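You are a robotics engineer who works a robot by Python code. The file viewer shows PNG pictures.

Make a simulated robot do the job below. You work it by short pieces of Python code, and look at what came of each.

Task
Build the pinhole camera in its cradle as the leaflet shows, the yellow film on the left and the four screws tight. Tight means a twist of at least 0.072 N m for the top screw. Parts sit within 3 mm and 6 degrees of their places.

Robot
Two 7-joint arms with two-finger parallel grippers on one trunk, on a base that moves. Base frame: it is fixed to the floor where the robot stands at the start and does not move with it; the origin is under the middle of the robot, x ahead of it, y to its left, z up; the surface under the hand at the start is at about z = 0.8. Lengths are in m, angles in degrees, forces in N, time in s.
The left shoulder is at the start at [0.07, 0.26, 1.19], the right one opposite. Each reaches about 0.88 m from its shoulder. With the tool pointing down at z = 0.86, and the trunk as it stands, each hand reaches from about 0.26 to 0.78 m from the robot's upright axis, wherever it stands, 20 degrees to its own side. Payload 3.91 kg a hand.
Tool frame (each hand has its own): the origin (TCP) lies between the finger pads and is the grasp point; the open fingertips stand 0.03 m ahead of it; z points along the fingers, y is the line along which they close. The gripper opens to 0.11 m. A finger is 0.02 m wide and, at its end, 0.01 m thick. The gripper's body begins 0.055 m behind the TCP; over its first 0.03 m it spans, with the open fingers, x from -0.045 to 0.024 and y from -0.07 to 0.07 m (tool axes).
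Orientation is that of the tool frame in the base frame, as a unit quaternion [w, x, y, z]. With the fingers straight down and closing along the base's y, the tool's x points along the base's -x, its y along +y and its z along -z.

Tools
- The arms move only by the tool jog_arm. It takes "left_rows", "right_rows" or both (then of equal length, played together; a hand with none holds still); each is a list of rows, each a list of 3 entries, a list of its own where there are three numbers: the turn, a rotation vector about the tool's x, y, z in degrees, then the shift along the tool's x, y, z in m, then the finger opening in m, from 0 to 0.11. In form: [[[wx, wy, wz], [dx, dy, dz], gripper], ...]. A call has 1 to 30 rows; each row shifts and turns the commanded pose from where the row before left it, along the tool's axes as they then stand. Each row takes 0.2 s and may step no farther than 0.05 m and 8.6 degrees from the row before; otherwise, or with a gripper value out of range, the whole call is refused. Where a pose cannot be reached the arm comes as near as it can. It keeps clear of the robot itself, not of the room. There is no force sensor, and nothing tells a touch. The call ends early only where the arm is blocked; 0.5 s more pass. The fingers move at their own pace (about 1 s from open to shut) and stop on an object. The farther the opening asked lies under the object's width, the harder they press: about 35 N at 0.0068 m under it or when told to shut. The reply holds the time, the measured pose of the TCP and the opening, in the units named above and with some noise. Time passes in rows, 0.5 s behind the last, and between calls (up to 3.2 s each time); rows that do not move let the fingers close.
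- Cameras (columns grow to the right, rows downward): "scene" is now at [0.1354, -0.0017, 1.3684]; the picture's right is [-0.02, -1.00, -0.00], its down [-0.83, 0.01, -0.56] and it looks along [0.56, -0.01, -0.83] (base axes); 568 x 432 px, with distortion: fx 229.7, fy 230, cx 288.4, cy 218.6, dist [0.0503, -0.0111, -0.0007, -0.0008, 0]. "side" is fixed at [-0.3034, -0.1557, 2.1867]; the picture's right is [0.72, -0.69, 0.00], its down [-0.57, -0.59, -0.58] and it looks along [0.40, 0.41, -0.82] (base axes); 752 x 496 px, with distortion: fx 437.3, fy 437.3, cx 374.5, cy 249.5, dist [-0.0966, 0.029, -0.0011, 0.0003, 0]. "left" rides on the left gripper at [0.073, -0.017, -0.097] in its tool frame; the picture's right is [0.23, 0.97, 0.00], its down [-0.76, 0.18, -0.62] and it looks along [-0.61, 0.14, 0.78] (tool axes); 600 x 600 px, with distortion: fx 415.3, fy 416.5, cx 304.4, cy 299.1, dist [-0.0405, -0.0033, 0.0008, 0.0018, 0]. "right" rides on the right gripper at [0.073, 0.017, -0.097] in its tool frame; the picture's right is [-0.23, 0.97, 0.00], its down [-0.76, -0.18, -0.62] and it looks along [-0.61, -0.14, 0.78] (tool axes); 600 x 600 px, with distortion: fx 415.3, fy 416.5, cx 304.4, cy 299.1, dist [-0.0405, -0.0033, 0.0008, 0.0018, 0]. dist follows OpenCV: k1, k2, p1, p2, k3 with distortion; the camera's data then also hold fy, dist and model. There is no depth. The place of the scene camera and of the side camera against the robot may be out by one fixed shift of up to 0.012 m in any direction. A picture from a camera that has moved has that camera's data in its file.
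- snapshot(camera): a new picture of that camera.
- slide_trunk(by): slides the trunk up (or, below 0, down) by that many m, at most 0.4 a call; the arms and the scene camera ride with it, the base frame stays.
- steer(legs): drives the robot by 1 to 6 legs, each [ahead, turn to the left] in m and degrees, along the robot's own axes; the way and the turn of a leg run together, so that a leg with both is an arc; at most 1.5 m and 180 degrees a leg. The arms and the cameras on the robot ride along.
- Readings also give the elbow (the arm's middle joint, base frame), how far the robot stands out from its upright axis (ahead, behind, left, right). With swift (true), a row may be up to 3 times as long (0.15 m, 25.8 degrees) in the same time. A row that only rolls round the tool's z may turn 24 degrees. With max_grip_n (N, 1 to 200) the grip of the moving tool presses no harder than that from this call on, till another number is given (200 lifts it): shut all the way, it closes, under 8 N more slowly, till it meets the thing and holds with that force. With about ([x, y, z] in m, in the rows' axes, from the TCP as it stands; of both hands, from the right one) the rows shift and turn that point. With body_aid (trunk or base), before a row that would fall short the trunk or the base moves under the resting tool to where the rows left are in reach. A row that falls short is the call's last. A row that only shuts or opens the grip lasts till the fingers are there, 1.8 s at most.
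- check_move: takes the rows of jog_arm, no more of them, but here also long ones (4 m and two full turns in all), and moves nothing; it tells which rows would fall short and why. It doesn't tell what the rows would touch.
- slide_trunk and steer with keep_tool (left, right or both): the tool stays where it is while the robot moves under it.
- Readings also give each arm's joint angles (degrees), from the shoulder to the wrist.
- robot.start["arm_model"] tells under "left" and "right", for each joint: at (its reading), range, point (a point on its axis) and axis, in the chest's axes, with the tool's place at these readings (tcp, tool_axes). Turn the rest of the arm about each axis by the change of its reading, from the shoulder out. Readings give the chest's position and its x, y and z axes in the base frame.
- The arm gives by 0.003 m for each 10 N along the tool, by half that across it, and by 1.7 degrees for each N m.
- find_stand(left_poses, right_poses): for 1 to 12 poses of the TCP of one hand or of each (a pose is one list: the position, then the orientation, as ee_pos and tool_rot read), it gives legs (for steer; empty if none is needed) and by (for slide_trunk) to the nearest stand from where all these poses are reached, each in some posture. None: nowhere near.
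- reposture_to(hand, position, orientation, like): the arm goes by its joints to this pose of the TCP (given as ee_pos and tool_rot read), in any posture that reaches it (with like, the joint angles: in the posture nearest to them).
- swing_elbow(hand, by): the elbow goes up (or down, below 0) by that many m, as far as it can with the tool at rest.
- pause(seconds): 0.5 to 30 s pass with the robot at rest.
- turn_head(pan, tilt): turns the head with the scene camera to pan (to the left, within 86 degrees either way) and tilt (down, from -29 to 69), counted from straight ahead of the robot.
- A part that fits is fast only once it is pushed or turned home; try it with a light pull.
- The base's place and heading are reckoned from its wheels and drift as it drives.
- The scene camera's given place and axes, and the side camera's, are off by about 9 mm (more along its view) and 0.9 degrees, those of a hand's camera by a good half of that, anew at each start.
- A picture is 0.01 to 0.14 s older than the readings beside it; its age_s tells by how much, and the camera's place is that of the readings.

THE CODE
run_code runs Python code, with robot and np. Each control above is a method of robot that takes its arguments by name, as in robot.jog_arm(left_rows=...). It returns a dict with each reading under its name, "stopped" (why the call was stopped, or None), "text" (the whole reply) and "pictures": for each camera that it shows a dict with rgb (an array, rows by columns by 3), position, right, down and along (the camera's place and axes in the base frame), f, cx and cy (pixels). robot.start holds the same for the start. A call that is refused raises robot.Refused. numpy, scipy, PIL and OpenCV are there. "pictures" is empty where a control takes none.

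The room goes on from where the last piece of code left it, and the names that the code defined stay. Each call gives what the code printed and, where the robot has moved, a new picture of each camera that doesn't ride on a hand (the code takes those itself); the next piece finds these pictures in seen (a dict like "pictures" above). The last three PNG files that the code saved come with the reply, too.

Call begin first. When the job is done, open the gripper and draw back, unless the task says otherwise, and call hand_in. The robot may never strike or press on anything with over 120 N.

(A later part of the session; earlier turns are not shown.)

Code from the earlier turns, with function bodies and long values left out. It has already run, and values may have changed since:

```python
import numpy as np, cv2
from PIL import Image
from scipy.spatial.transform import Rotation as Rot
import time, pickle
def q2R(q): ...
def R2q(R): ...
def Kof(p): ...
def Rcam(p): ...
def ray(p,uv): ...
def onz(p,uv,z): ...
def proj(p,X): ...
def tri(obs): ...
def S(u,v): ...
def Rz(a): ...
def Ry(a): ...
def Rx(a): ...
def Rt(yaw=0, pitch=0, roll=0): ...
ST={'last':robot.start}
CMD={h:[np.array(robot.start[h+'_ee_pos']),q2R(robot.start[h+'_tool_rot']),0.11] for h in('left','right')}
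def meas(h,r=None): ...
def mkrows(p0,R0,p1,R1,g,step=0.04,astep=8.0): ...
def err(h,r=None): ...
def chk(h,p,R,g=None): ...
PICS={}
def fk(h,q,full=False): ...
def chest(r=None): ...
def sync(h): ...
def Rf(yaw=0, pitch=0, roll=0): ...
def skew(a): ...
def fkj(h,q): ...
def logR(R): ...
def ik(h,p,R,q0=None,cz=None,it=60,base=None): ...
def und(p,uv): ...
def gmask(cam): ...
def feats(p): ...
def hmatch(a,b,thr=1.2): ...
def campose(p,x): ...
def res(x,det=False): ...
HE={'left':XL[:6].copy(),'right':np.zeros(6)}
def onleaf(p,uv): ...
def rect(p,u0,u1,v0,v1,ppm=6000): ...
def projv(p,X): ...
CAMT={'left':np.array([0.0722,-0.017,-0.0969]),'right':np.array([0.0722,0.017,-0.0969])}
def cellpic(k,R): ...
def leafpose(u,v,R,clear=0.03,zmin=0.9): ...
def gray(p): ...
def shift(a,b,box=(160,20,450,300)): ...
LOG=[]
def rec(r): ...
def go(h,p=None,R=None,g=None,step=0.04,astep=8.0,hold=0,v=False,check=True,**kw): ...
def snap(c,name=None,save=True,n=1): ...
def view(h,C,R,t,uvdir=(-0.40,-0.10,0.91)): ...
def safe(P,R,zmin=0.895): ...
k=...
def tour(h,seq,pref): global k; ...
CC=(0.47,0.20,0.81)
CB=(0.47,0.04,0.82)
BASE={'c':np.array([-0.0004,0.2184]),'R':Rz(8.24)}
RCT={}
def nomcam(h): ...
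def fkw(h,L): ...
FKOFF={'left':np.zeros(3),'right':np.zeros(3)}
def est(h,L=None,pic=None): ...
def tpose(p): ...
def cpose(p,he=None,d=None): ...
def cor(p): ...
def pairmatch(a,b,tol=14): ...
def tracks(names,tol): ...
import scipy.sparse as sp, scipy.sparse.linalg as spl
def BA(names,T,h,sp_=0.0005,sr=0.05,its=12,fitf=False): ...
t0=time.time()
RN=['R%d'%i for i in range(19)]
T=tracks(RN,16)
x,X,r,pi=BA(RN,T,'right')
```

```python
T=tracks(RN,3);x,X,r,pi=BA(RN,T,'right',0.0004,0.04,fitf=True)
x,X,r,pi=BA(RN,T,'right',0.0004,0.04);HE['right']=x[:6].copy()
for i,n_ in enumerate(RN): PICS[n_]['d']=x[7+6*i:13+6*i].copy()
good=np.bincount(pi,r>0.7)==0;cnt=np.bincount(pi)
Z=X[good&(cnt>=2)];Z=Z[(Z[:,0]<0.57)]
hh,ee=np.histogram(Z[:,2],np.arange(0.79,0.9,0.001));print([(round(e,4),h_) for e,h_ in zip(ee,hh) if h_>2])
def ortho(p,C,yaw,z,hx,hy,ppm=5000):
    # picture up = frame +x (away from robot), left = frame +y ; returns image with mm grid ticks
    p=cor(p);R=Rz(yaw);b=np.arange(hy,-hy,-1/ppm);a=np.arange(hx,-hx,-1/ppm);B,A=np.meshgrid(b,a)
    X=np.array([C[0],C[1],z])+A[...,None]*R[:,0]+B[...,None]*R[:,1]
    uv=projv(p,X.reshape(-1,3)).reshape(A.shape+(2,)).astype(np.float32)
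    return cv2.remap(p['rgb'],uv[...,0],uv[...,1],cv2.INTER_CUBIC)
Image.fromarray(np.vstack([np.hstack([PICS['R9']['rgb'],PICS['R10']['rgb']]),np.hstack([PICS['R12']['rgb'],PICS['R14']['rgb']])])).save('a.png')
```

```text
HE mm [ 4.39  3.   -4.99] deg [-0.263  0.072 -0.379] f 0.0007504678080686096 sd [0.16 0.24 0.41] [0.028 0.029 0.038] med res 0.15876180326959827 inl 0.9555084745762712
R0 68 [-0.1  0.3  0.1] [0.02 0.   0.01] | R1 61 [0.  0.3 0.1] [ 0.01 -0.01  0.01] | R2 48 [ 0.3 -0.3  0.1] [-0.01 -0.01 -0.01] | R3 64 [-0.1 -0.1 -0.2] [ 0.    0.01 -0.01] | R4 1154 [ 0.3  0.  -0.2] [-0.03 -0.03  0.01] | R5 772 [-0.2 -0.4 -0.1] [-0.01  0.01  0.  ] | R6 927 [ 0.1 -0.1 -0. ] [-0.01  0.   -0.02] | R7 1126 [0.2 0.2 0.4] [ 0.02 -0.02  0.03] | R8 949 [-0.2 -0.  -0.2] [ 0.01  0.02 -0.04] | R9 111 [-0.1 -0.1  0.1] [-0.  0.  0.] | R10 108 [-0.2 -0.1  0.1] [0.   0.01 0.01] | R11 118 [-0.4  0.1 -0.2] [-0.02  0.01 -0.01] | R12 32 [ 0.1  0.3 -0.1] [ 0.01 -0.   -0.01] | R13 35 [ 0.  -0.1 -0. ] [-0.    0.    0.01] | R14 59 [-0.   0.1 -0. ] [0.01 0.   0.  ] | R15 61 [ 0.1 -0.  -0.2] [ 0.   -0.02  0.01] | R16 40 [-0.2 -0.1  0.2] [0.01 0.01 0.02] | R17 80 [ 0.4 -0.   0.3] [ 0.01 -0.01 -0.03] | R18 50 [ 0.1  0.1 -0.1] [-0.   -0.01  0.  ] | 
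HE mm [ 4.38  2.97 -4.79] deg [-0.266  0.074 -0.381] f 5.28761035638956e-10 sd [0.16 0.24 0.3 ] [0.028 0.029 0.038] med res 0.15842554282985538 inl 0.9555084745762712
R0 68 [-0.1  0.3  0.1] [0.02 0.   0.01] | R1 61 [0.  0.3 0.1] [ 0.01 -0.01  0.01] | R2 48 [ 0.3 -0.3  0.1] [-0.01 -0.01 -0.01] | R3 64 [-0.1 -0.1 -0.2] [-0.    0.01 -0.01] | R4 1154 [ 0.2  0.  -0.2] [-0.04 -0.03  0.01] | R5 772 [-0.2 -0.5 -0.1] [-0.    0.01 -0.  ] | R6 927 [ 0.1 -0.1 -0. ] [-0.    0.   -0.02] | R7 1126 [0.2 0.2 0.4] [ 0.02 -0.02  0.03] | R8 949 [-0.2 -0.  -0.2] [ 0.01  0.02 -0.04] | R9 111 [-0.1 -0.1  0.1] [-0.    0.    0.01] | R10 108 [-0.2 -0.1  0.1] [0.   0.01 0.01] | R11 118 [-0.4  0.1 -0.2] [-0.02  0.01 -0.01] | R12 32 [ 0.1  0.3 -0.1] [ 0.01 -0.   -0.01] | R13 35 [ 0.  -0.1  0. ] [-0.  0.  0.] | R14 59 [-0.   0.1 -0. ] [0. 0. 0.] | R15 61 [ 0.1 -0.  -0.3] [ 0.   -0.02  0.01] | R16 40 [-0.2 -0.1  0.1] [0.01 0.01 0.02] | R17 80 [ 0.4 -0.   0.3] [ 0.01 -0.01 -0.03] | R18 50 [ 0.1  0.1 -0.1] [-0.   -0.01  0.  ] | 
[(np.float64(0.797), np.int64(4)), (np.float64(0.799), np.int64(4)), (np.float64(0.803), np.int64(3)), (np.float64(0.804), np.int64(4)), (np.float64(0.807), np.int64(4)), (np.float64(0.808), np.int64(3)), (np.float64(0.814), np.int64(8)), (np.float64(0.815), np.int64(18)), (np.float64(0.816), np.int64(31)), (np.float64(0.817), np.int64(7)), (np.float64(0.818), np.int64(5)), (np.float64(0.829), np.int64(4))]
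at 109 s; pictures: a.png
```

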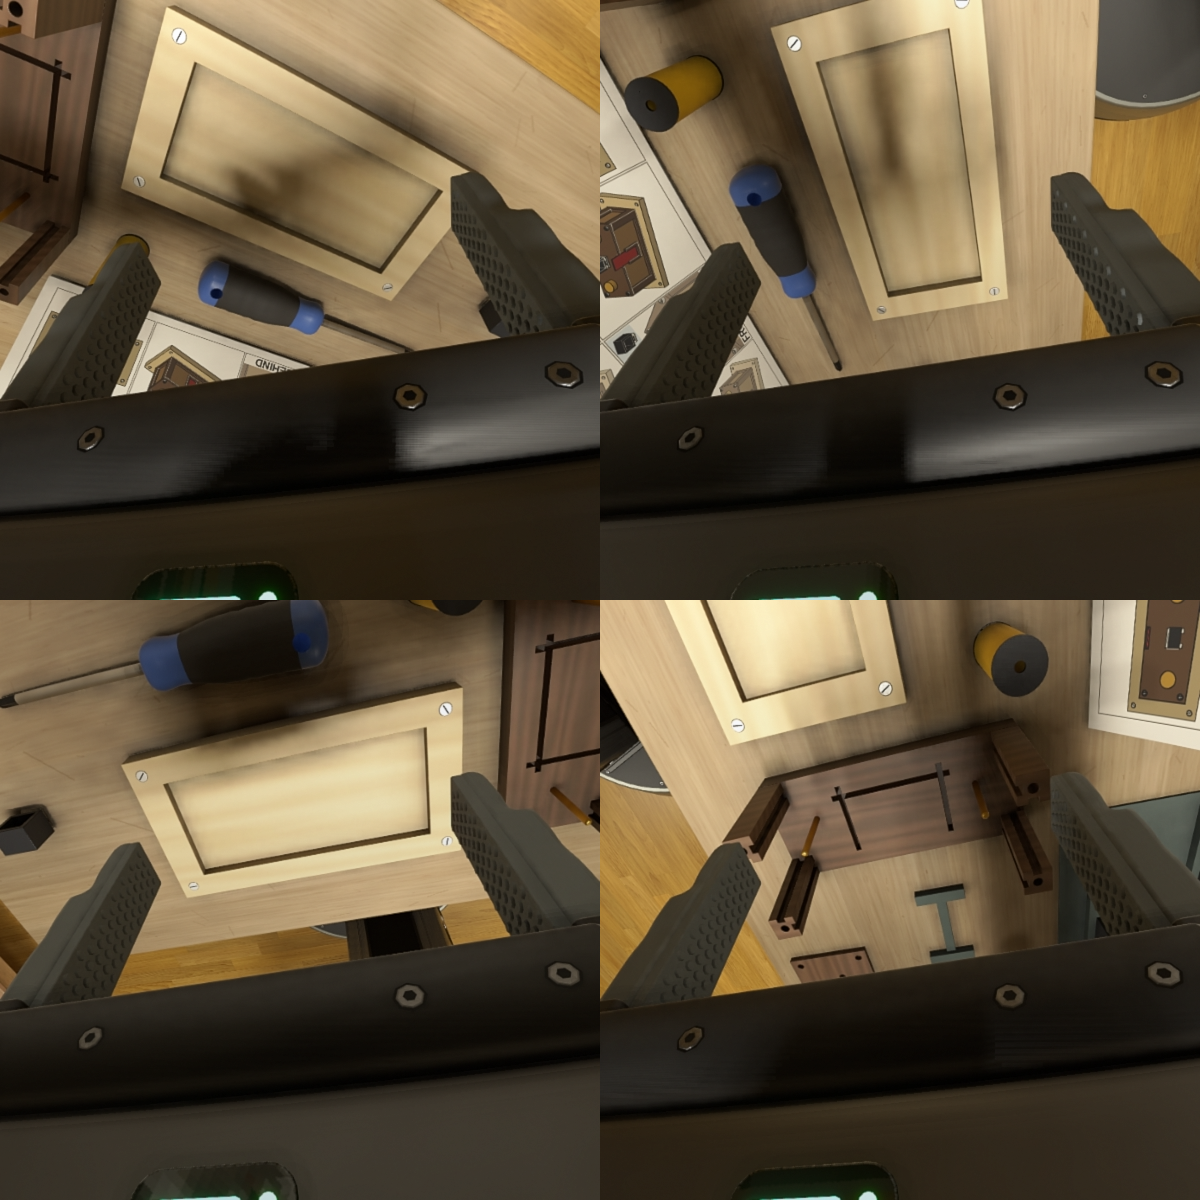

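```python
from scipy.ndimage import map_coordinates, gaussian_filter
def Bx(x0,x1,y0,y1,z0,z1): return np.array([[min(x0,x1),min(y0,y1),min(z0,z1)],[max(x0,x1),max(y0,y1),max(z0,z1)]],float)
def rectE(x0,x1,y0,y1,z): 
    c=[(x0,y0,z),(x1,y0,z),(x1,y1,z),(x0,y1,z)];return [(c[i],c[(i+1)%4]) for i in range(4)]
def vertE(x0,x1,y0,y1,z0,z1): return [((x,y,z0),(x,y,z1)) for x in(x0,x1) for y in(y0,y1)]
def boxE(x0,x1,y0,y1,z0,z1,bottom=True): return rectE(x0,x1,y0,y1,z1)+vertE(x0,x1,y0,y1,z0,z1)+(rectE(x0,x1,y0,y1,z0) if bottom else [])
def circE(x,y,z,r,n=16):
    a=np.linspace(0,2*np.pi,n+1);r=r*(1+ (2/3)*(1-np.cos(np.pi/n)));return [((x+r*np.cos(a[i]),y+r*np.sin(a[i]),z),(x+r*np.cos(a[i+1]),y+r*np.sin(a[i+1]),z)) for i in range(n)]
def hit(o,X,boxes,eps=2e-4):
    # o, X in the boxes' frame
    out=np.zeros(len(X),bool);D=X-o;D=np.where(np.abs(D)<1e-12,1e-12,D)
    for b in boxes:
        t0=(b[0]+eps-o)/D;t1=(b[1]-eps-o)/D;tn=np.minimum(t0,t1).max(1);tf=np.maximum(t0,t1).min(1)
        out|=(tn<tf)&(tn<1)&(tf>0)
    return out
def fingerboxes(g,m=0.001):
    B=[]
    for s_ in(-1,1):
        B+=[Bx(-.011-m,.011+m,s_*(g/2-m*0.3),s_*(g/2+.011+m),-.01,.03+m),Bx(-.012-m,.012+m,s_*(g/2-m*0.3),s_*(g/2+.02+m),-.06,.002)]
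    return B+[Bx(-.05,.027,-.08,.08,-.09,-.053)]
def handocc(p,X):
    if p.get('cam') not in HE: return np.zeros(len(X),bool)
    P,R=tpose(p);o=cpose(p)[0]
    return hit((o-P)@R,(X-P)@R,fingerboxes(p['open']),0)
def poseRT(v):
    R=Rz(v.get('yaw',0))@Ry(v.get('ry',0))@Rx(v.get('rx',0));return np.array([v['x'],v['y'],v['z']])/1000,R
def place(model,v,p=None):
    E,B=model(v)[:2];t,R=poseRT(v)
    if v.get('inhand'):
        P,Rh=v['_hand'](p);t=P+Rh@t;R=Rh@R
    return np.array(E,float)/1000@R.T+t,[b/1000 for b in B],t,R
def samples(model,v,p,pc,occ,ds=2.5):
    E,B,t,R=place(model,v,p);o=np.array(pc['position']);al=np.array(pc['along'])
    ok=((E-o)@al).min(1)>0.03
    L=np.linalg.norm(projv(pc,E[:,0])-projv(pc,E[:,1]),axis=1);L=np.where(ok,np.minimum(L,900),0)
    si=[];ts=[]
    for i,l in enumerate(L):
        if l<1.2: continue
        n=max(1,int(l/ds));m=min(0.5,1.5/l);si+=[i]*n;ts+=list(m+(1-2*m)*(np.arange(n)+.5)/n)
    si=np.array(si,int);ts=np.array(ts)
    if not len(si): return si,ts,E
    X=E[si,0]+(E[si,1]-E[si,0])*ts[:,None];uv=projv(pc,X);h_,w_=p['rgb'].shape[:2]
    Y=(X-o)@Rcam(pc)
    vis=(uv[:,0]>4)&(uv[:,0]<w_-5)&(uv[:,1]>4)&(uv[:,1]<h_-5)&(np.abs(Y[:,:2]/Y[:,2:]).max(1)<1.4)&~hit((o-t)@R,(X-t)@R,B)&~handocc(p,X)
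    for m2,v2 in occ:
        _,B2,t2,R2=place(m2,v2,p);vis&=~hit((o-t2)@R2,(X-t2)@R2,B2)
    return si[vis],ts[vis],E
def prep(p):
    if 'sm' not in p: p['sm']=[gaussian_filter(np.sqrt(p['rgb'][...,c].astype(np.float32)+8)*22,0.5) for c in range(3)]
    return p['sm']
def fit(model,v,free,names,ws=(6,4,2.5,2,2),occ=(),thr=3.0,pr=True,prior=None):
    v=dict(v);ps=[PICS[n] if isinstance(n,str) else n for n in names];pcs=[cor(p) for p in ps];v0=dict(v)
    for w in ws:
        data=[]
        for p,pc in zip(ps,pcs):
            si,ts,E=samples(model,v,p,pc,occ)
            if not len(si): continue
            X=E[si,0]+(E[si,1]-E[si,0])*ts[:,None];uv=projv(pc,X);d=E[si,1]-E[si,0];tt=projv(pc,X+1e-4*d/np.linalg.norm(d,axis=1)[:,None])-uv;tt/=np.linalg.norm(tt,axis=1)[:,None];nn=np.c_[-tt[:,1],tt[:,0]]
            s_=np.arange(-w-1,w+1.01,0.25);G=0
            for im in prep(p):
                pf=0
                for a in(-1,0,1):
                    Q=uv[:,None]+s_[None,:,None]*nn[:,None]+a*tt[:,None];pf=pf+map_coordinates(im,[Q[...,1],Q[...,0]],order=1,mode='nearest')/3
                G=G+(pf[:,4:]-pf[:,:-4])**2
            G=np.sqrt(G/3);sc_=s_[2:-2];G=gaussian_filter(G,(0,1.0))
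            pk=np.zeros_like(G,bool);pk[:,1:-1]=(G[:,1:-1]>=G[:,:-2])&(G[:,1:-1]>G[:,2:])
            Sg=np.where(pk,G*np.exp(-0.5*(sc_/(0.7*w))**2),0);j=np.clip(Sg.argmax(1),1,G.shape[1]-2);ii=np.arange(len(j))
            g0,g1,g2=G[ii,j-1],G[ii,j],G[ii,j+1];off=sc_[j]+0.25*np.clip(0.5*(g0-g2)/np.minimum(g0-2*g1+g2,-1e-6),-.5,.5)
            ok=(g1>thr)&(Sg.max(1)>0);data.append((p,pc,si[ok],ts[ok],(uv+off[:,None]*nn)[ok],nn[ok],np.minimum(1,g1[ok]/(4*thr))))
        def rs(x):
            vv=dict(v);vv.update(zip(free,x));out=[];E=None
            for p,pc,si,ts,tg,nn,wt in data:
                if E is None or vv.get('inhand'): E=place(model,vv,p)[0]
                out.append(((projv(pc,E[si,0]+(E[si,1]-E[si,0])*ts[:,None])-tg)*nn).sum(1))
            return np.concatenate(out)
        x=np.array([v[f] for f in free],float);wt=np.concatenate([d[6] for d in data]);x0=np.array([v0[f] for f in free],float)
        pw=np.array([1/(prior or {}).get(f,3.0) for f in free])
        r=rs(x)
        if len(free):
            J=np.array([(rs(x+1e-3*np.eye(len(x))[i])-r)/1e-3 for i in range(len(x))]).T;dx=np.zeros(len(x))
            for it in range(8):
                rr=r+J@dx;W=wt/(1+(rr/max(0.4,w/5))**2);H=J.T@(J*W[:,None])+np.diag(pw**2);dx=-np.linalg.solve(H,J.T@(W*r)+pw**2*(x-x0))
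            x=x+dx;v.update(zip(free,map(float,x)));r=rs(x)
    if pr:
        sd_=np.sqrt(np.diag(np.linalg.inv(H))) if len(free) else []
        print(' '.join('%s=%.2f(%.2f)'%(f,v[f],s) for f,s in zip(free,sd_)),'| n',len(r),'med %.2f'%np.median(np.abs(r)))
    return v
def overlay(p,items,box=None,z=4,gain=1.0,occ=True,gamma=0.7,pad=15,size=None):
    p=PICS[p] if isinstance(p,str) else p;pc=cor(p);UV=[]
    for i,(m,v) in enumerate(items):
        si,ts,E=samples(m,v,p,pc,[it for j,it in enumerate(items) if j!=i] if occ else [],ds=2.0)
        UV.append(projv(pc,E[si,0]+(E[si,1]-E[si,0])*ts[:,None]) if len(si) else np.zeros((0,2)))
    h_,w_=p['rgb'].shape[:2]
    if box is None:
        a=UV[0];box=(max(0,int(a[:,0].min())-pad),max(0,int(a[:,1].min())-pad),min(w_,int(a[:,0].max())+pad),min(h_,int(a[:,1].max())+pad)) if len(a) else (0,0,w_,h_)
    x0,y0,x1,y1=box
    if size: z=max(1,min(size[0]/(x1-x0),size[1]/(y1-y0)))
    im=(255*np.clip(p['rgb'][y0:y1,x0:x1]/255*gain,0,1)**gamma).astype(np.uint8);im=cv2.resize(im,None,fx=z,fy=z,interpolation=cv2.INTER_CUBIC)
    for uv,col in zip(UV,[(0,255,0),(0,255,255),(255,0,255),(255,255,0),(255,0,0)]*4):
        for u,w in (uv-[x0,y0]+0.5)*z-0.5: cv2.circle(im,(int(round(u*8)),int(round(w*8))),6,col,-1,cv2.LINE_AA,3)
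    cv2.putText(im,'%d,%d x%.2f'%(x0,y0,z),(3,14),0,0.5,(255,255,255),1)
    return im
def save(ims,name='a.png',cols=2):
    if not isinstance(ims,list): ims=[ims]
    rows=[ims[i:i+cols] for i in range(0,len(ims),cols)];W=max(sum(i.shape[1] for i in r) for r in rows);H=sum(max(i.shape[0] for i in r) for r in rows)
    o=np.zeros((H,W,3),np.uint8);y=0
    for r in rows:
        x=0
        for i in r: o[y:y+i.shape[0],x:x+i.shape[1]]=i;x+=i.shape[1]
        y+=max(i.shape[0] for i in r)
    Image.fromarray(o).save(name)
def m_cradle(v):
    W,L,w,l,d,H=v['W']/2,v['L']/2,v['w']/2,v['l']/2,v['d'],v['H']
    return boxE(-W,W,-L,L,-H,0)+rectE(-w,w,-l,l,0)+rectE(-w,w,-l,l,-d),[Bx(-W,W,-L,L,-H,-d),Bx(-W,-w,-L,L,-H,0),Bx(w,W,-L,L,-H,0),Bx(-W,W,-L,-l,-H,0),Bx(-W,W,l,L,-H,0)]
pc=cor(PICS['R12']);Q=np.array([onz(pc,uv,0.816) for uv in((164,184),(427,127),(431,233),(205,274),(121,164),(462,88),(188,297))])*1000;print(Q)
cc=Q[:4].mean(0);d=Q[0]-Q[1]
vC=dict(x=cc[0],y=cc[1],z=816,yaw=np.degrees(np.arctan2(-d[0],d[1])),W=np.linalg.norm(Q[4]-Q[6]),L=np.linalg.norm(Q[4]-Q[5]),w=np.linalg.norm(Q[0]-Q[3]),l=np.linalg.norm(d),d=6,H=15)
vC=fit(m_cradle,vC,list(vC),['R9','R10','R11','R12','R13','R14','R16','R17','R18'])
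save([overlay(n,[(m_cradle,vC)],size=(750,600)) for n in('R9','R12')])
```

```text
[[508.9335 276.6803 816.    ]
 [481.579  112.1746 816.    ]
 [409.6355 124.107  816.    ]
 [436.9542 287.9355 816.    ]
 [530.6389 294.5963 816.    ]
 [495.712   89.3724 816.    ]
 [422.6965 311.6326 816.    ]]
x=459.40(0.01) y=201.22(0.02) z=815.51(0.04) yaw=-9.44(0.01) W=109.68(0.03) L=209.53(0.05) w=73.82(0.04) l=167.46(0.06) d=7.71(0.08) H=15.30(0.12) | n 6161 med 0.17
at 109 s; pictures: a.png
```

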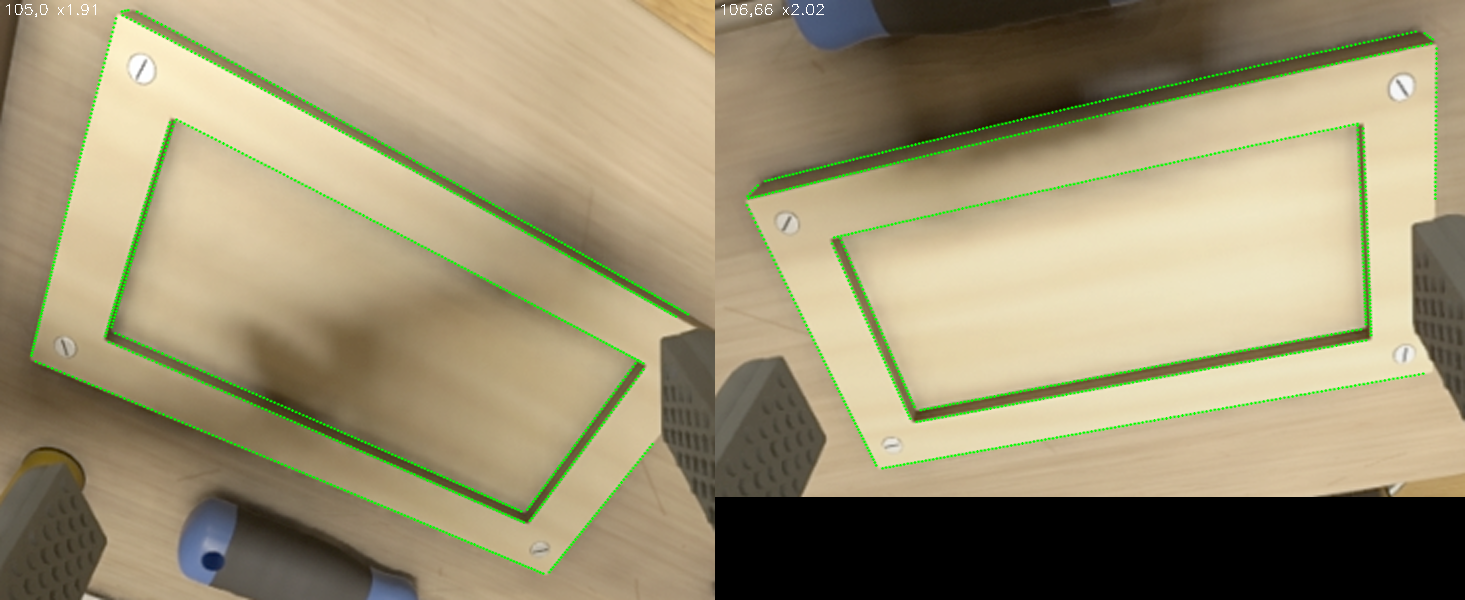

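```python
def T3(*a):
    X,r=tri([(cor(PICS[a[i]]),a[i+1]) for i in range(0,len(a),2)]);return np.round(X*1000,1),np.round(np.abs(r).max(),1)
print('holes',T3('R16',(349,59),'R17',(176,86),'R18',(114,206)),T3('R16',(203,98),'R17',(131,204),'R18',(168,301)),T3('R16',(298,364),'R17',(397,331)),T3('R16',(392,349),'R18',(457,125)))
print('pins',T3('R16',(278,122),'R17',(206,165),'R18',(199,235)),T3('R16',(326,304),'R17',(385,264),'R18',(401,189)))
print('cross',T3('R16',(273,141),'R17',(242,169),'R18',(250,207)),T3('R16',(301,242),'R17',(339,224),'R18',(357,185)))
print('ends',T3('R16',(346,124),'R17',(280,107),'R18',(229,142)),T3('R16',(363,228),'R17',(378,169),'R18',(344,113)))
CB=(0.465,0.035,0.83)
tour('right',[((0.47,0.04,0.815),Rt(81),0.21),((0.42,0.045,0.85),Rt(81),0.18),((0.52,0.03,0.85),Rt(81),0.18),((0.52,0.03,0.85),Rt(171),0.18),((0.42,0.045,0.84),Rt(171),0.19),((0.47,0.04,0.815),Rt(261),0.21)],'R')
```

```text
holes (array([535.1,  -8.8, 883.9]), np.float64(0.8)) (array([543.1,  46.5, 883.8]), np.float64(0.9)) (array([394.7,  68.2, 883. ]), np.float64(0.9)) (array([386.8,  13.3, 883.6]), np.float64(0.6))
pins (array([518.8,  27.8, 859.8]), np.float64(1.1)) (array([412.6,  43.5, 859.5]), np.float64(0.5))
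cross (array([500.8,  41.7, 815.8]), np.float64(1.9)) (array([434.1,  51.8, 816.8]), np.float64(0.9))
ends (array([493.7,   1. , 815.4]), np.float64(0.6)) (array([428.2,  10.9, 814.6]), np.float64(0.4))
unsafe [0.4642 0.0293 0.9104]
unsafe [0.419  0.0457 0.9181]
unsafe [0.519  0.0307 0.9181]
unsafe [0.5193 0.029  0.9181]
unsafe [0.4231 0.0424 0.9172]
unsafe [0.4758 0.0507 0.9104]
[]
at 109 s; pictures: none, as the robot has not moved
```

```python
o=tour('right',[((0.47,0.03,0.815),Rt(81),0.23),((0.40,0.045,0.87),Rt(81),0.175),((0.53,0.02,0.87),Rt(81),0.175),((0.53,0.02,0.87),Rt(171),0.175),((0.40,0.045,0.87),Rt(171),0.175),((0.47,0.03,0.815),Rt(261),0.23)],'R')
def crop(p,box,z,gain=1.0,gamma=0.7):
    p=PICS[p] if isinstance(p,str) else p
    return overlay(p,[],box,z,gain,gamma=gamma)
save([crop(o[1],(130,0,470,280),2.3,1.3),crop(o[2],(130,0,470,280),2.3,1.3),crop(o[4],(130,0,470,280),2.3,1.3),crop(o[0],(130,0,470,280),2.3,1.3)])
```

```text
['R19', 'R20', 'R21', 'R22', 'R23', 'R24']
at 120 s; pictures: scene, side, R23.png, R24.png, a.png
```

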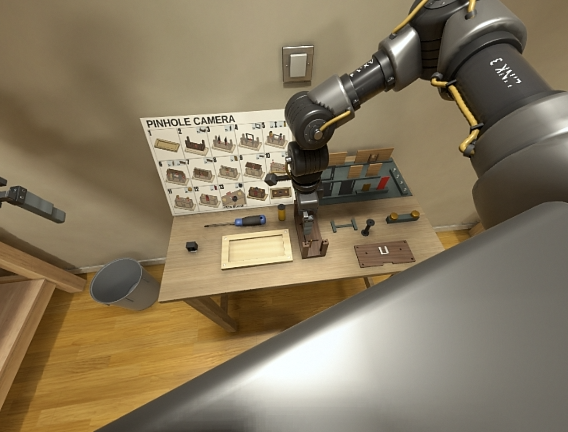

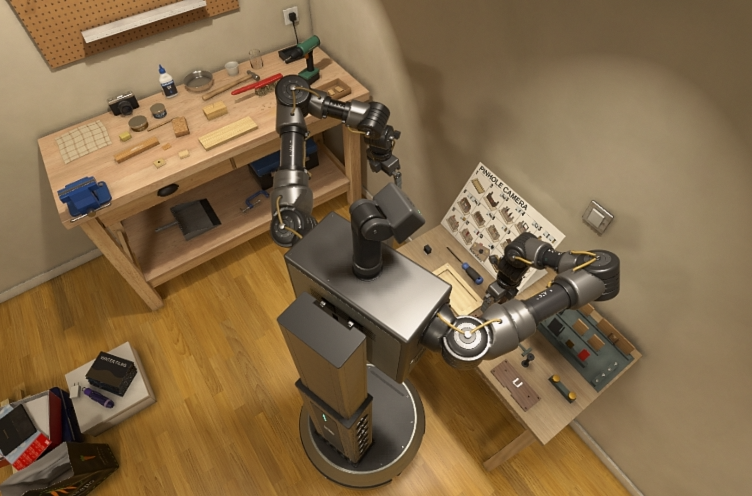

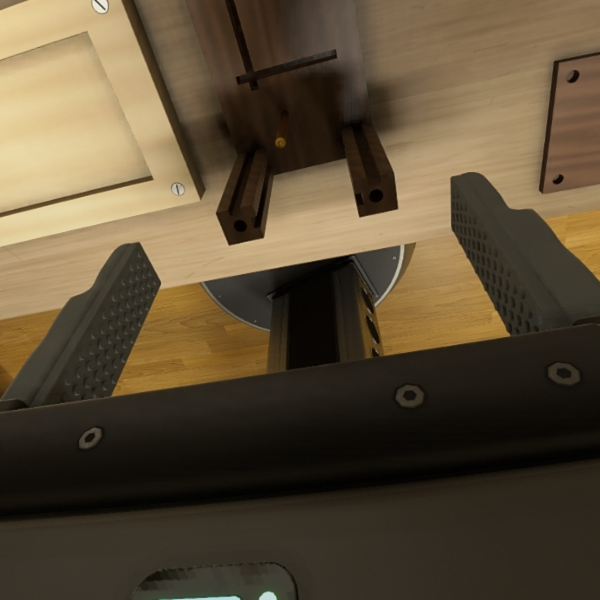

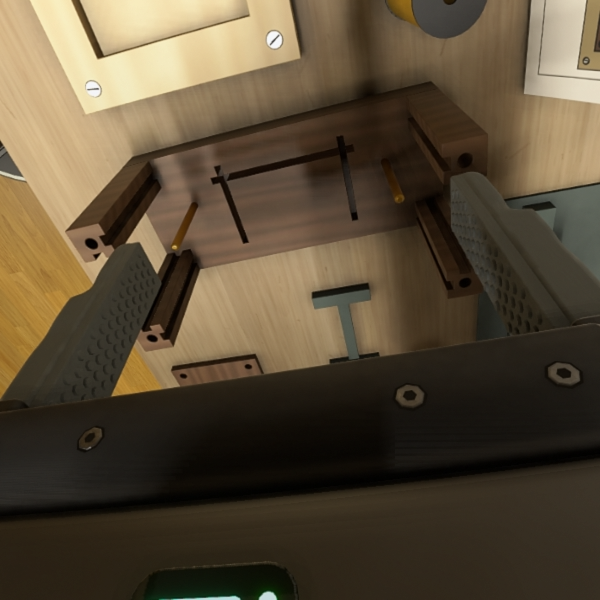

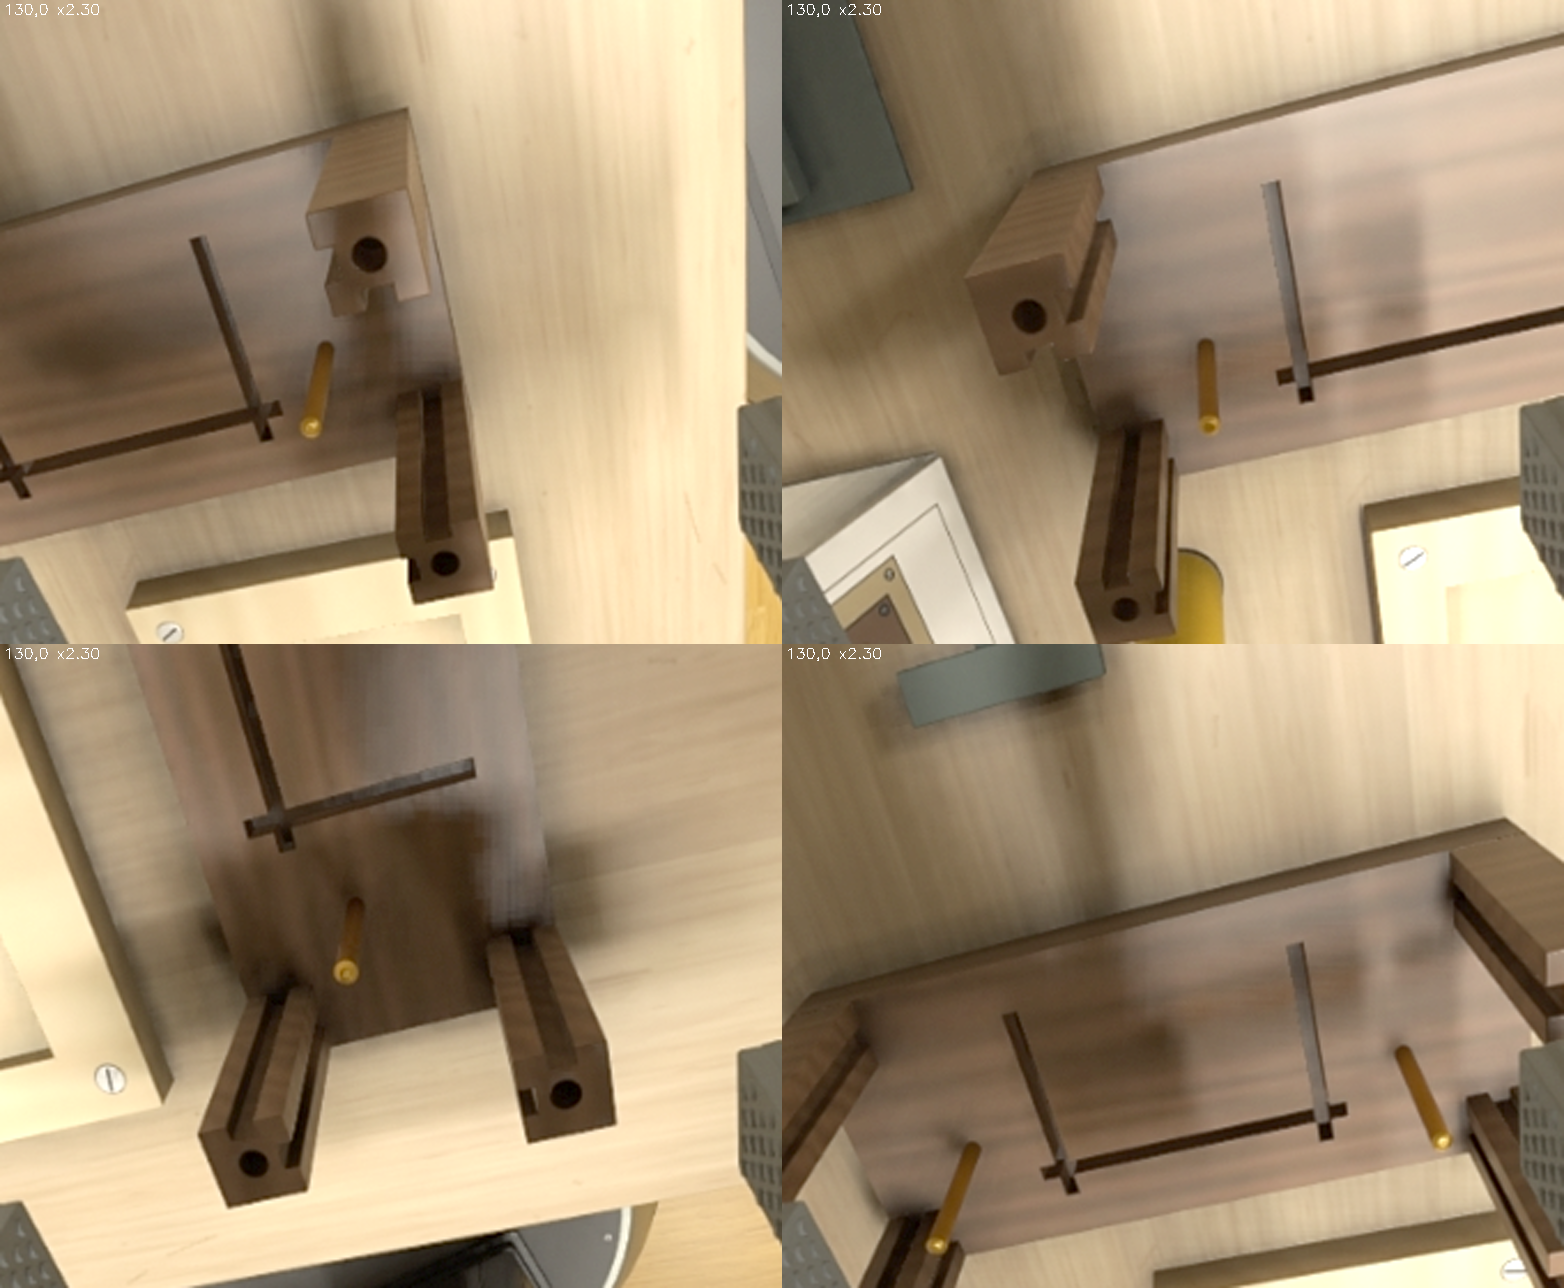

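```python
def m_base(v):
    W,L,T,H,P=v['W']/2,v['L']/2,v['T'],v['H'],v['P'];g=v['gw']/2;gd=v['gd'];gx,gy=v['gx'],v['gy']
    E=rectE(-W,W,-L,L,-T)+[((s*W,-L+P,0),(s*W,L-P,0)) for s in(-1,1)]+[((-W+P,s*L,0),(W-P,s*L,0)) for s in(-1,1)];B=[]
    for sx in(-1,1):
        for sy in(-1,1):
            xi,yi=W-P,L-P
            poly=[(W,L),(xi,L),(xi,gy+g),(xi+gd,gy+g),(xi+gd,gy-g),(xi,gy-g),(xi,yi),(gx-g,yi),(gx-g,yi+gd),(gx+g,yi+gd),(gx+g,yi),(W,yi)]
            poly=[(a*sx,b*sy) for a,b in poly]
            for i,(a,b) in enumerate(poly):
                c,d=poly[(i+1)%12];E.append(((a,b,H),(c,d,H)))
                if i not in(3,4,8,9): E.append(((a,b,-T if i==0 else 0),(a,b,H)))
            E+=circE(sx*v['hx'],sy*v['hy'],H,v['hr'],12)
            for q in((xi+gd,W,yi+gd,L),(xi,W,gy+g,L),(gx+g,W,yi,L),(xi,gx-g,yi,gy-g)): B.append(Bx(q[0]*sx,q[1]*sx,q[2]*sy,q[3]*sy,0,H))
    s_=v['sw']/2
    for sy in(-1,1):
        y=sy*v['dy'];E+=[((v['d0'],y+a,0),(v['mx']-s_,y+a,0)) for a in(-s_,s_)]+[((v['mx']+s_,y+a,0),(v['d1'],y+a,0)) for a in(-s_,s_)]+[((x,y-s_,0),(x,y+s_,0)) for x in(v['d0'],v['d1'])]
        E+=[((v['mx']+a,sy*(v['dy']+s_),0),(v['mx']+a,sy*v['ml'],0)) for a in(-s_,s_)]+[((v['mx']-s_,sy*v['ml'],0),(v['mx']+s_,sy*v['ml'],0))]
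    E+=[((v['mx']+a,-v['dy']+s_,0),(v['mx']+a,v['dy']-s_,0)) for a in(-s_,s_)]
    return E,B+[Bx(-W,W,-L,L,-T,0)]
Hs=np.array([[535.1,-8.8],[543.1,46.5],[394.7,68.2],[386.8,13.3]]);c=Hs.mean(0);d=Hs[1]+Hs[0]-Hs[2]-Hs[3];yw=np.degrees(np.arctan2(d[1],d[0]))+90
for P in([518.8,27.8],[412.6,43.5],[500.8,41.7],[434.1,51.8],[493.7,1],[428.2,10.9]): print(Rz(yw)[:2,:2].T@(np.array(P)-c))
vB=dict(x=c[0],y=c[1],z=815.5,yaw=yw,W=72,L=166,T=15,H=68,P=16,gw=5,gd=3.5,gx=28,gy=75,hx=28,hy=75,hr=2.7,sw=3.6,dy=33.5,d0=-24.5,d1=23,mx=16.8,ml=38.5)
BN=['R14','R15','R16','R17','R18']+o
vB=fit(m_base,vB,list(vB),BN,ws=(4,3,2,2,1.5),thr=2.5)
save([overlay(n,[(m_base,vB)],(150,20,470,280),2.4,1.2) for n in('R20','R21','R23','R19')])
```

```text
[  5.8894 -53.5895]
[ 5.9115 53.7648]
[ 17.0116 -33.7525]
[17.2624 33.7074]
[-24.2889 -32.6725]
[-24.0607  33.5711]
x=465.11(0.01) y=29.76(0.01) z=815.53(0.04) yaw=81.69(0.01) W=71.90(0.03) L=165.73(0.03) T=15.73(0.15) H=68.03(0.05) P=15.84(0.02) gw=4.94(0.04) gd=2.95(0.04) gx=28.07(0.02) gy=74.89(0.03) hx=27.98(0.05) hy=75.01(0.05) hr=2.57(0.04) sw=3.57(0.03) dy=32.99(0.02) d0=-24.39(0.11) d1=24.30(0.11) mx=16.95(0.03) ml=38.86(0.11) | n 12369 med 0.34
at 120 s; pictures: a.png
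```

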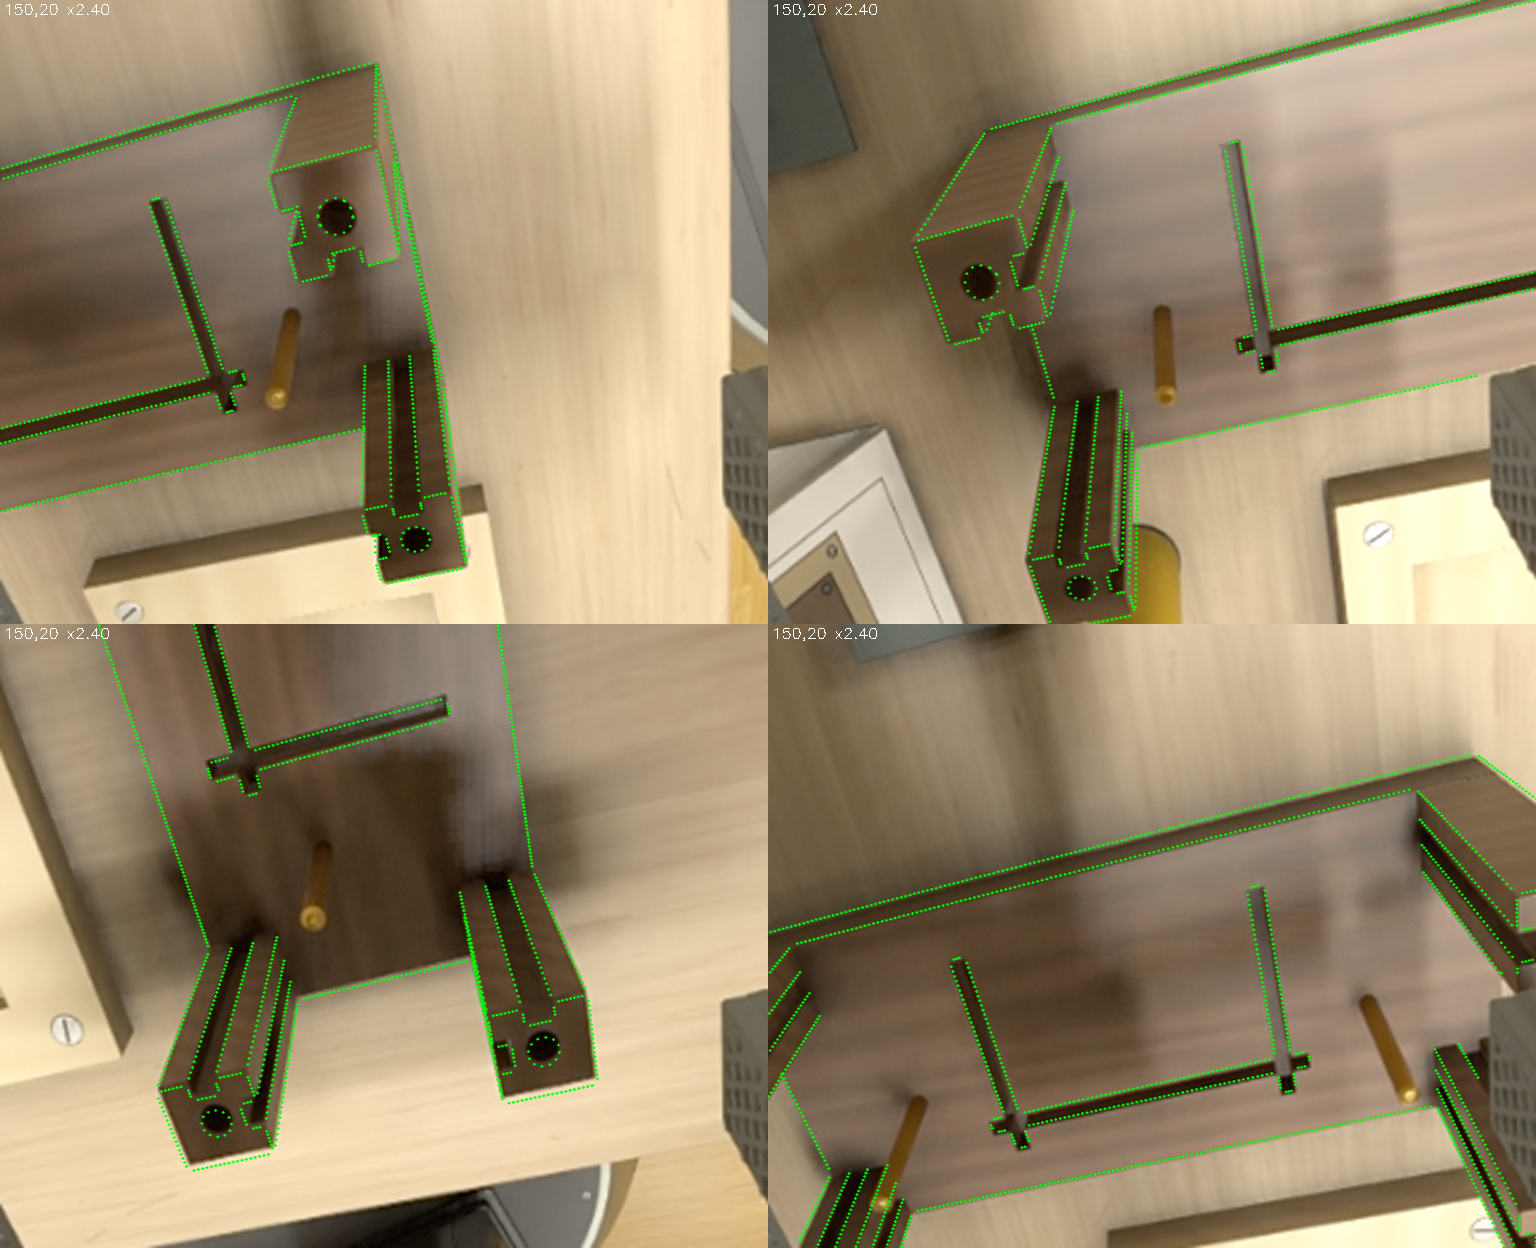

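```python
OFF={'right':[np.zeros(3),np.eye(3)],'left':[np.zeros(3),np.eye(3)]}  # actual - commanded
def mv(h,P,R=None,g=None,upd=True,v=True,gain=1.0,**kw):
    # move so that the estimated true pose gets to P,R ; learns the offset
    R=TGT[h][1] if R is None else R; P=TGT[h][0] if P is None else np.array(P,float)
    go(h,P-OFF[h][0],OFF[h][1].T@R,g,**kw);TGT[h]=[P,R]
    p,Re=est(h);e=p-P;er=logR(Re@R.T)
    if upd:
        OFF[h][0]=OFF[h][0]+e*np.array([gain,gain,0.4*gain]);OFF[h][1]=cv2.Rodrigues(er*0.7*gain)[0]@OFF[h][1]
    if v: print(h,'tgt',np.round(P*1000,1),'err',np.round(e*1000,1),np.round(np.degrees(er),2),'open',ST['last'][h+'_opening'])
    return e
TGT={h:[CMD[h][0].copy(),CMD[h][1].copy()] for h in CMD}
def W(v,x=0,y=0,z=0):
    t,R=poseRT(v);return t+R@np.array([x,y,z])/1000
def grip(h,g,n=None,hold=1):
    kw={} if n is None else {'max_grip_n':n}
    r=rec(robot.jog_arm(**{h+'_rows':[[[0,0,0],[0,0,0],float(g)]]*(1+hold)},**kw));CMD[h][2]=g
    print('opening',r[h+'_opening'],r['stopped'] or '');return r[h+'_opening']
Rg=Rt(vB['yaw']+90)
mv('right',W(vB,0,0,130),Rg,0.086)
mv('right',W(vB,0,0,80));mv('right',W(vB,0,0,45));
p=snap('right','G0',save=False)
def m_fing(v):
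    g=v['g']/2;E=[];
    for s_ in(-1,1): E+=rectE(-10,10,s_*g,s_*(g+10),30)+[((a,s_*g,30),(a,s_*g,-20)) for a in(-10,10)]
    return E,[]
def dots(p,X,im,box,z,col=(255,0,0)):
    for u,w in (projv(cor(p),X)-box[:2]+0.5)*z-0.5: cv2.circle(im,(int(round(u*8)),int(round(w*8))),8,col,-1,cv2.LINE_AA,3)
    return im
def fingerpts(p,h='right'):
    P,R=tpose(p);E=np.array(m_fing({'g':p['open']*1000})[0],float)/1000
    return np.concatenate([P+(a+(b-a)*np.linspace(0,1,15)[:,None])@R.T for a,b in E])
im=overlay(p,[(m_base,vB)],(0,0,600,400),2.4);save(dots(p,fingerpts(p),im,(0,0),2.4))
```

```text
right tgt [465.1  29.8 945.5] err [-1.2 -0.   0.1] [-0.04 -0.09 -0.16] open 0.0859
right tgt [465.1  29.8 895.5] err [1.8 1.3 0.1] [-0.21 -0.03 -0.03] open 0.0859
right tgt [465.1  29.8 860.5] err [-2.7 -0.3 -0.7] [-0.15 -0.05 -0.03] open 0.0859
at 124 s; pictures: scene, side, a.png
```

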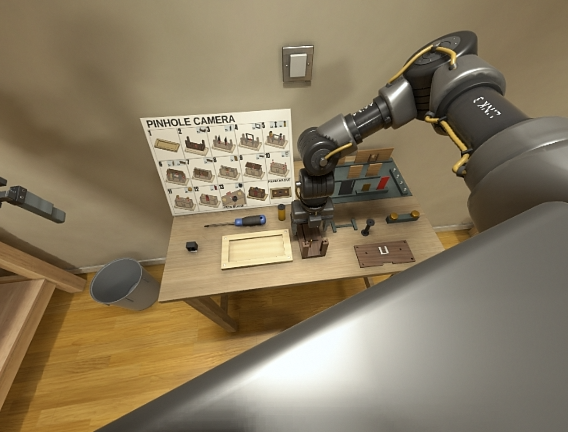

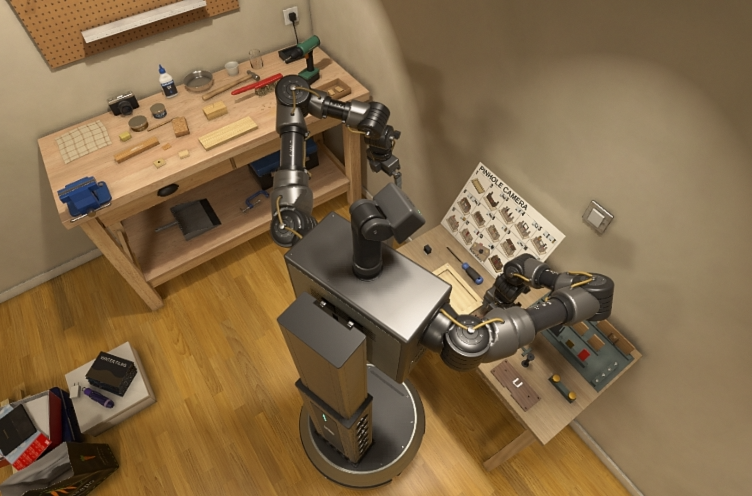

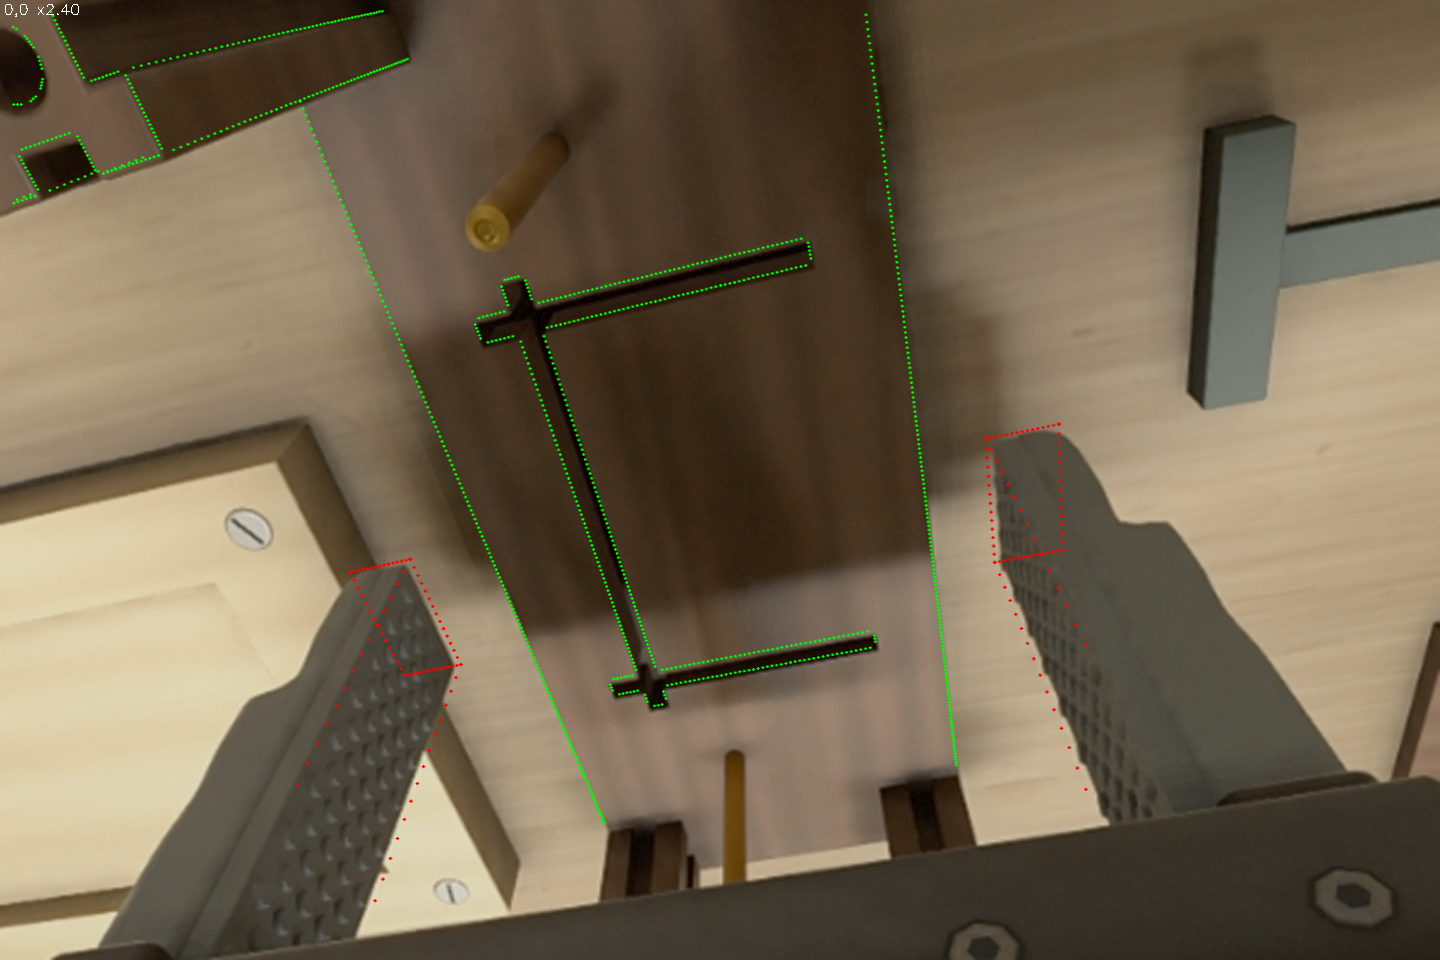

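```python
def vis(p,model,v,occ=(),ws=(4,2.5,1.5),free=('x','y','z'),pr=False,sig=0.6,thr=2.5):
    v2=fit(model,v,list(free),[p],ws=ws,occ=occ,thr=thr,pr=pr,prior={'x':sig,'y':sig,'z':sig,'yaw':0.1})
    d=np.array([v[a]-v2[a] for a in 'xyz'])/1000
    return d,v2
def probe(tag):
    p=snap('right',save=False);d,_=vis(p,m_base,vB);P=tpose(p)[0]
    print(tag,'est-cmd',np.round((P-CMD['right'][0])*1000,1),'vis-cmd',np.round((P+d-CMD['right'][0])*1000,1),'rot',np.round(np.degrees(logR(tpose(p)[1]@CMD['right'][1].T)),2),'cz',ST['last']['chest position'][2])
P0=CMD['right'][0].copy()
probe('now');rec(robot.pause(seconds=1));probe('pause')
for rep in range(2):
    go('right',P0+[0,0,0.04]);probe('up')
    for dz in(0.03,0.02,0.015,0.01,0.005,0):
        go('right',P0+[0,0,dz],step=0.0025);probe('dz %.3f'%dz)
for dx in(0.5,1,1.5,2,2.5,2,1.5,1,0.5,0,-0.5,-1):
    go('right',P0+[dx/1000,0,0]);probe('dx %.1f'%dx)
```

```text
now est-cmd [-2.3  1.  -0.1] vis-cmd [-1.8  1.2 -0.9] rot [-0.31 -0.12 -0.2 ] cz 1.2876
pause est-cmd [-1.4  1.  -0.4] vis-cmd [-1.6  1.2 -0.7] rot [-0.3  -0.18 -0.23] cz 1.2863
up est-cmd [-1.4  0.1 -1.2] vis-cmd [-1.7  0.2 -1. ] rot [ 0.02 -0.03 -0.2 ] cz 1.2863
dz 0.030 est-cmd [-0.3  1.2 -0.6] vis-cmd [-0.6  1.4 -0.1] rot [ 0.01  0.04 -0.14] cz 1.2863
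dz 0.020 est-cmd [-1.3 -0.2 -1. ] vis-cmd [-1.3 -0.  -1.3] rot [ 0.01  0.08 -0.13] cz 1.2863
dz 0.015 est-cmd [-0.8 -0.6 -0. ] vis-cmd [-0.6 -0.2 -0.4] rot [ 0.    0.08 -0.15] cz 1.2863
dz 0.010 est-cmd [-0.9 -0.4 -0.5] vis-cmd [-1.3  0.1 -0.5] rot [-0.07  0.05 -0.14] cz 1.2863
dz 0.005 est-cmd [-0.1 -0.3  0.4] vis-cmd [-0.1 -0.1  0.5] rot [ 0.01  0.04 -0.21] cz 1.2863
dz 0.000 est-cmd [ 0.1  0.4 -0.2] vis-cmd [ 0.1  0.6 -0.2] rot [ 0.04  0.02 -0.09] cz 1.2863
up est-cmd [-0.3 -1.5  0.5] vis-cmd [-0.6 -1.2  0.9] rot [ 0.01  0.01 -0.2 ] cz 1.2863
dz 0.030 est-cmd [-1.  -1.   0.6] vis-cmd [-0.7 -0.4  0.4] rot [ 0.    0.07 -0.16] cz 1.2863
dz 0.020 est-cmd [-0.1  0.1 -1.3] vis-cmd [ 0.1  0.4 -1. ] rot [ 0.02  0.11 -0.13] cz 1.2863
dz 0.015 est-cmd [-0.7  1.1  0.6] vis-cmd [-0.6  0.9  0.2] rot [ 0.06  0.05 -0.11] cz 1.2863
dz 0.010 est-cmd [ 0.2 -0.4 -1. ] vis-cmd [-0.2 -0.  -1.5] rot [-0.04  0.03 -0.22] cz 1.2863
dz 0.005 est-cmd [ 0.5 -0.3 -1.1] vis-cmd [ 0.2  0.2 -1.3] rot [-0.01  0.05 -0.12] cz 1.2863
dz 0.000 est-cmd [-1.3  0.1 -1.6] vis-cmd [-1.2  0.3 -1.2] rot [ 0.    0.05 -0.1 ] cz 1.2864
dx 0.5 est-cmd [-0.5 -0.8 -0.5] vis-cmd [-0.6 -0.4 -0.7] rot [ 0.02  0.01 -0.14] cz 1.2864
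dx 1.0 est-cmd [-0.9 -1.2 -0.5] vis-cmd [-1.1 -0.5 -0.6] rot [ 0.02  0.01 -0.22] cz 1.2863
dx 1.5 est-cmd [-0.3 -1.2 -0.6] vis-cmd [-0.5 -0.7 -0.9] rot [-0.    0.08 -0.14] cz 1.2863
dx 2.0 est-cmd [-0.7 -0.8 -0.6] vis-cmd [-0.9 -0.7 -0.8] rot [ 0.03  0.07 -0.19] cz 1.2863
dx 2.5 est-cmd [-0.8 -0.2 -1.2] vis-cmd [-0.9  0.3 -0.9] rot [-0.02  0.03 -0.16] cz 1.2863
dx 2.0 est-cmd [0.1 0.2 0.1] vis-cmd [-0.3  0.4 -0.1] rot [ 0.01  0.03 -0.1 ] cz 1.2864
dx 1.5 est-cmd [-0.5  0.5  0.1] vis-cmd [-0.6  0.7 -0.1] rot [ 0.04  0.06 -0.2 ] cz 1.2863
dx 1.0 est-cmd [-1.3  0.2  1. ] vis-cmd [-1.4  0.2  0.7] rot [ 0.    0.04 -0.13] cz 1.2863
dx 0.5 est-cmd [-0.8  0.1  1. ] vis-cmd [-0.8  0.1  0.7] rot [ 0.    0.04 -0.13] cz 1.2863
dx 0.0 est-cmd [-0.2  0.1 -0.3] vis-cmd [-0.1  0.1 -0.5] rot [ 0.01  0.07 -0.12] cz 1.2863
dx -0.5 est-cmd [-0.4 -0.4 -0.6] vis-cmd [-0.4  0.5 -0.7] rot [-0.03  0.01 -0.2 ] cz 1.2863
dx -1.0 est-cmd [-0.6  0.4 -0.1] vis-cmd [-0.9  0.8  0.3] rot [ 0.01  0.02 -0.19] cz 1.2863
at 142 s; pictures: scene, side
```

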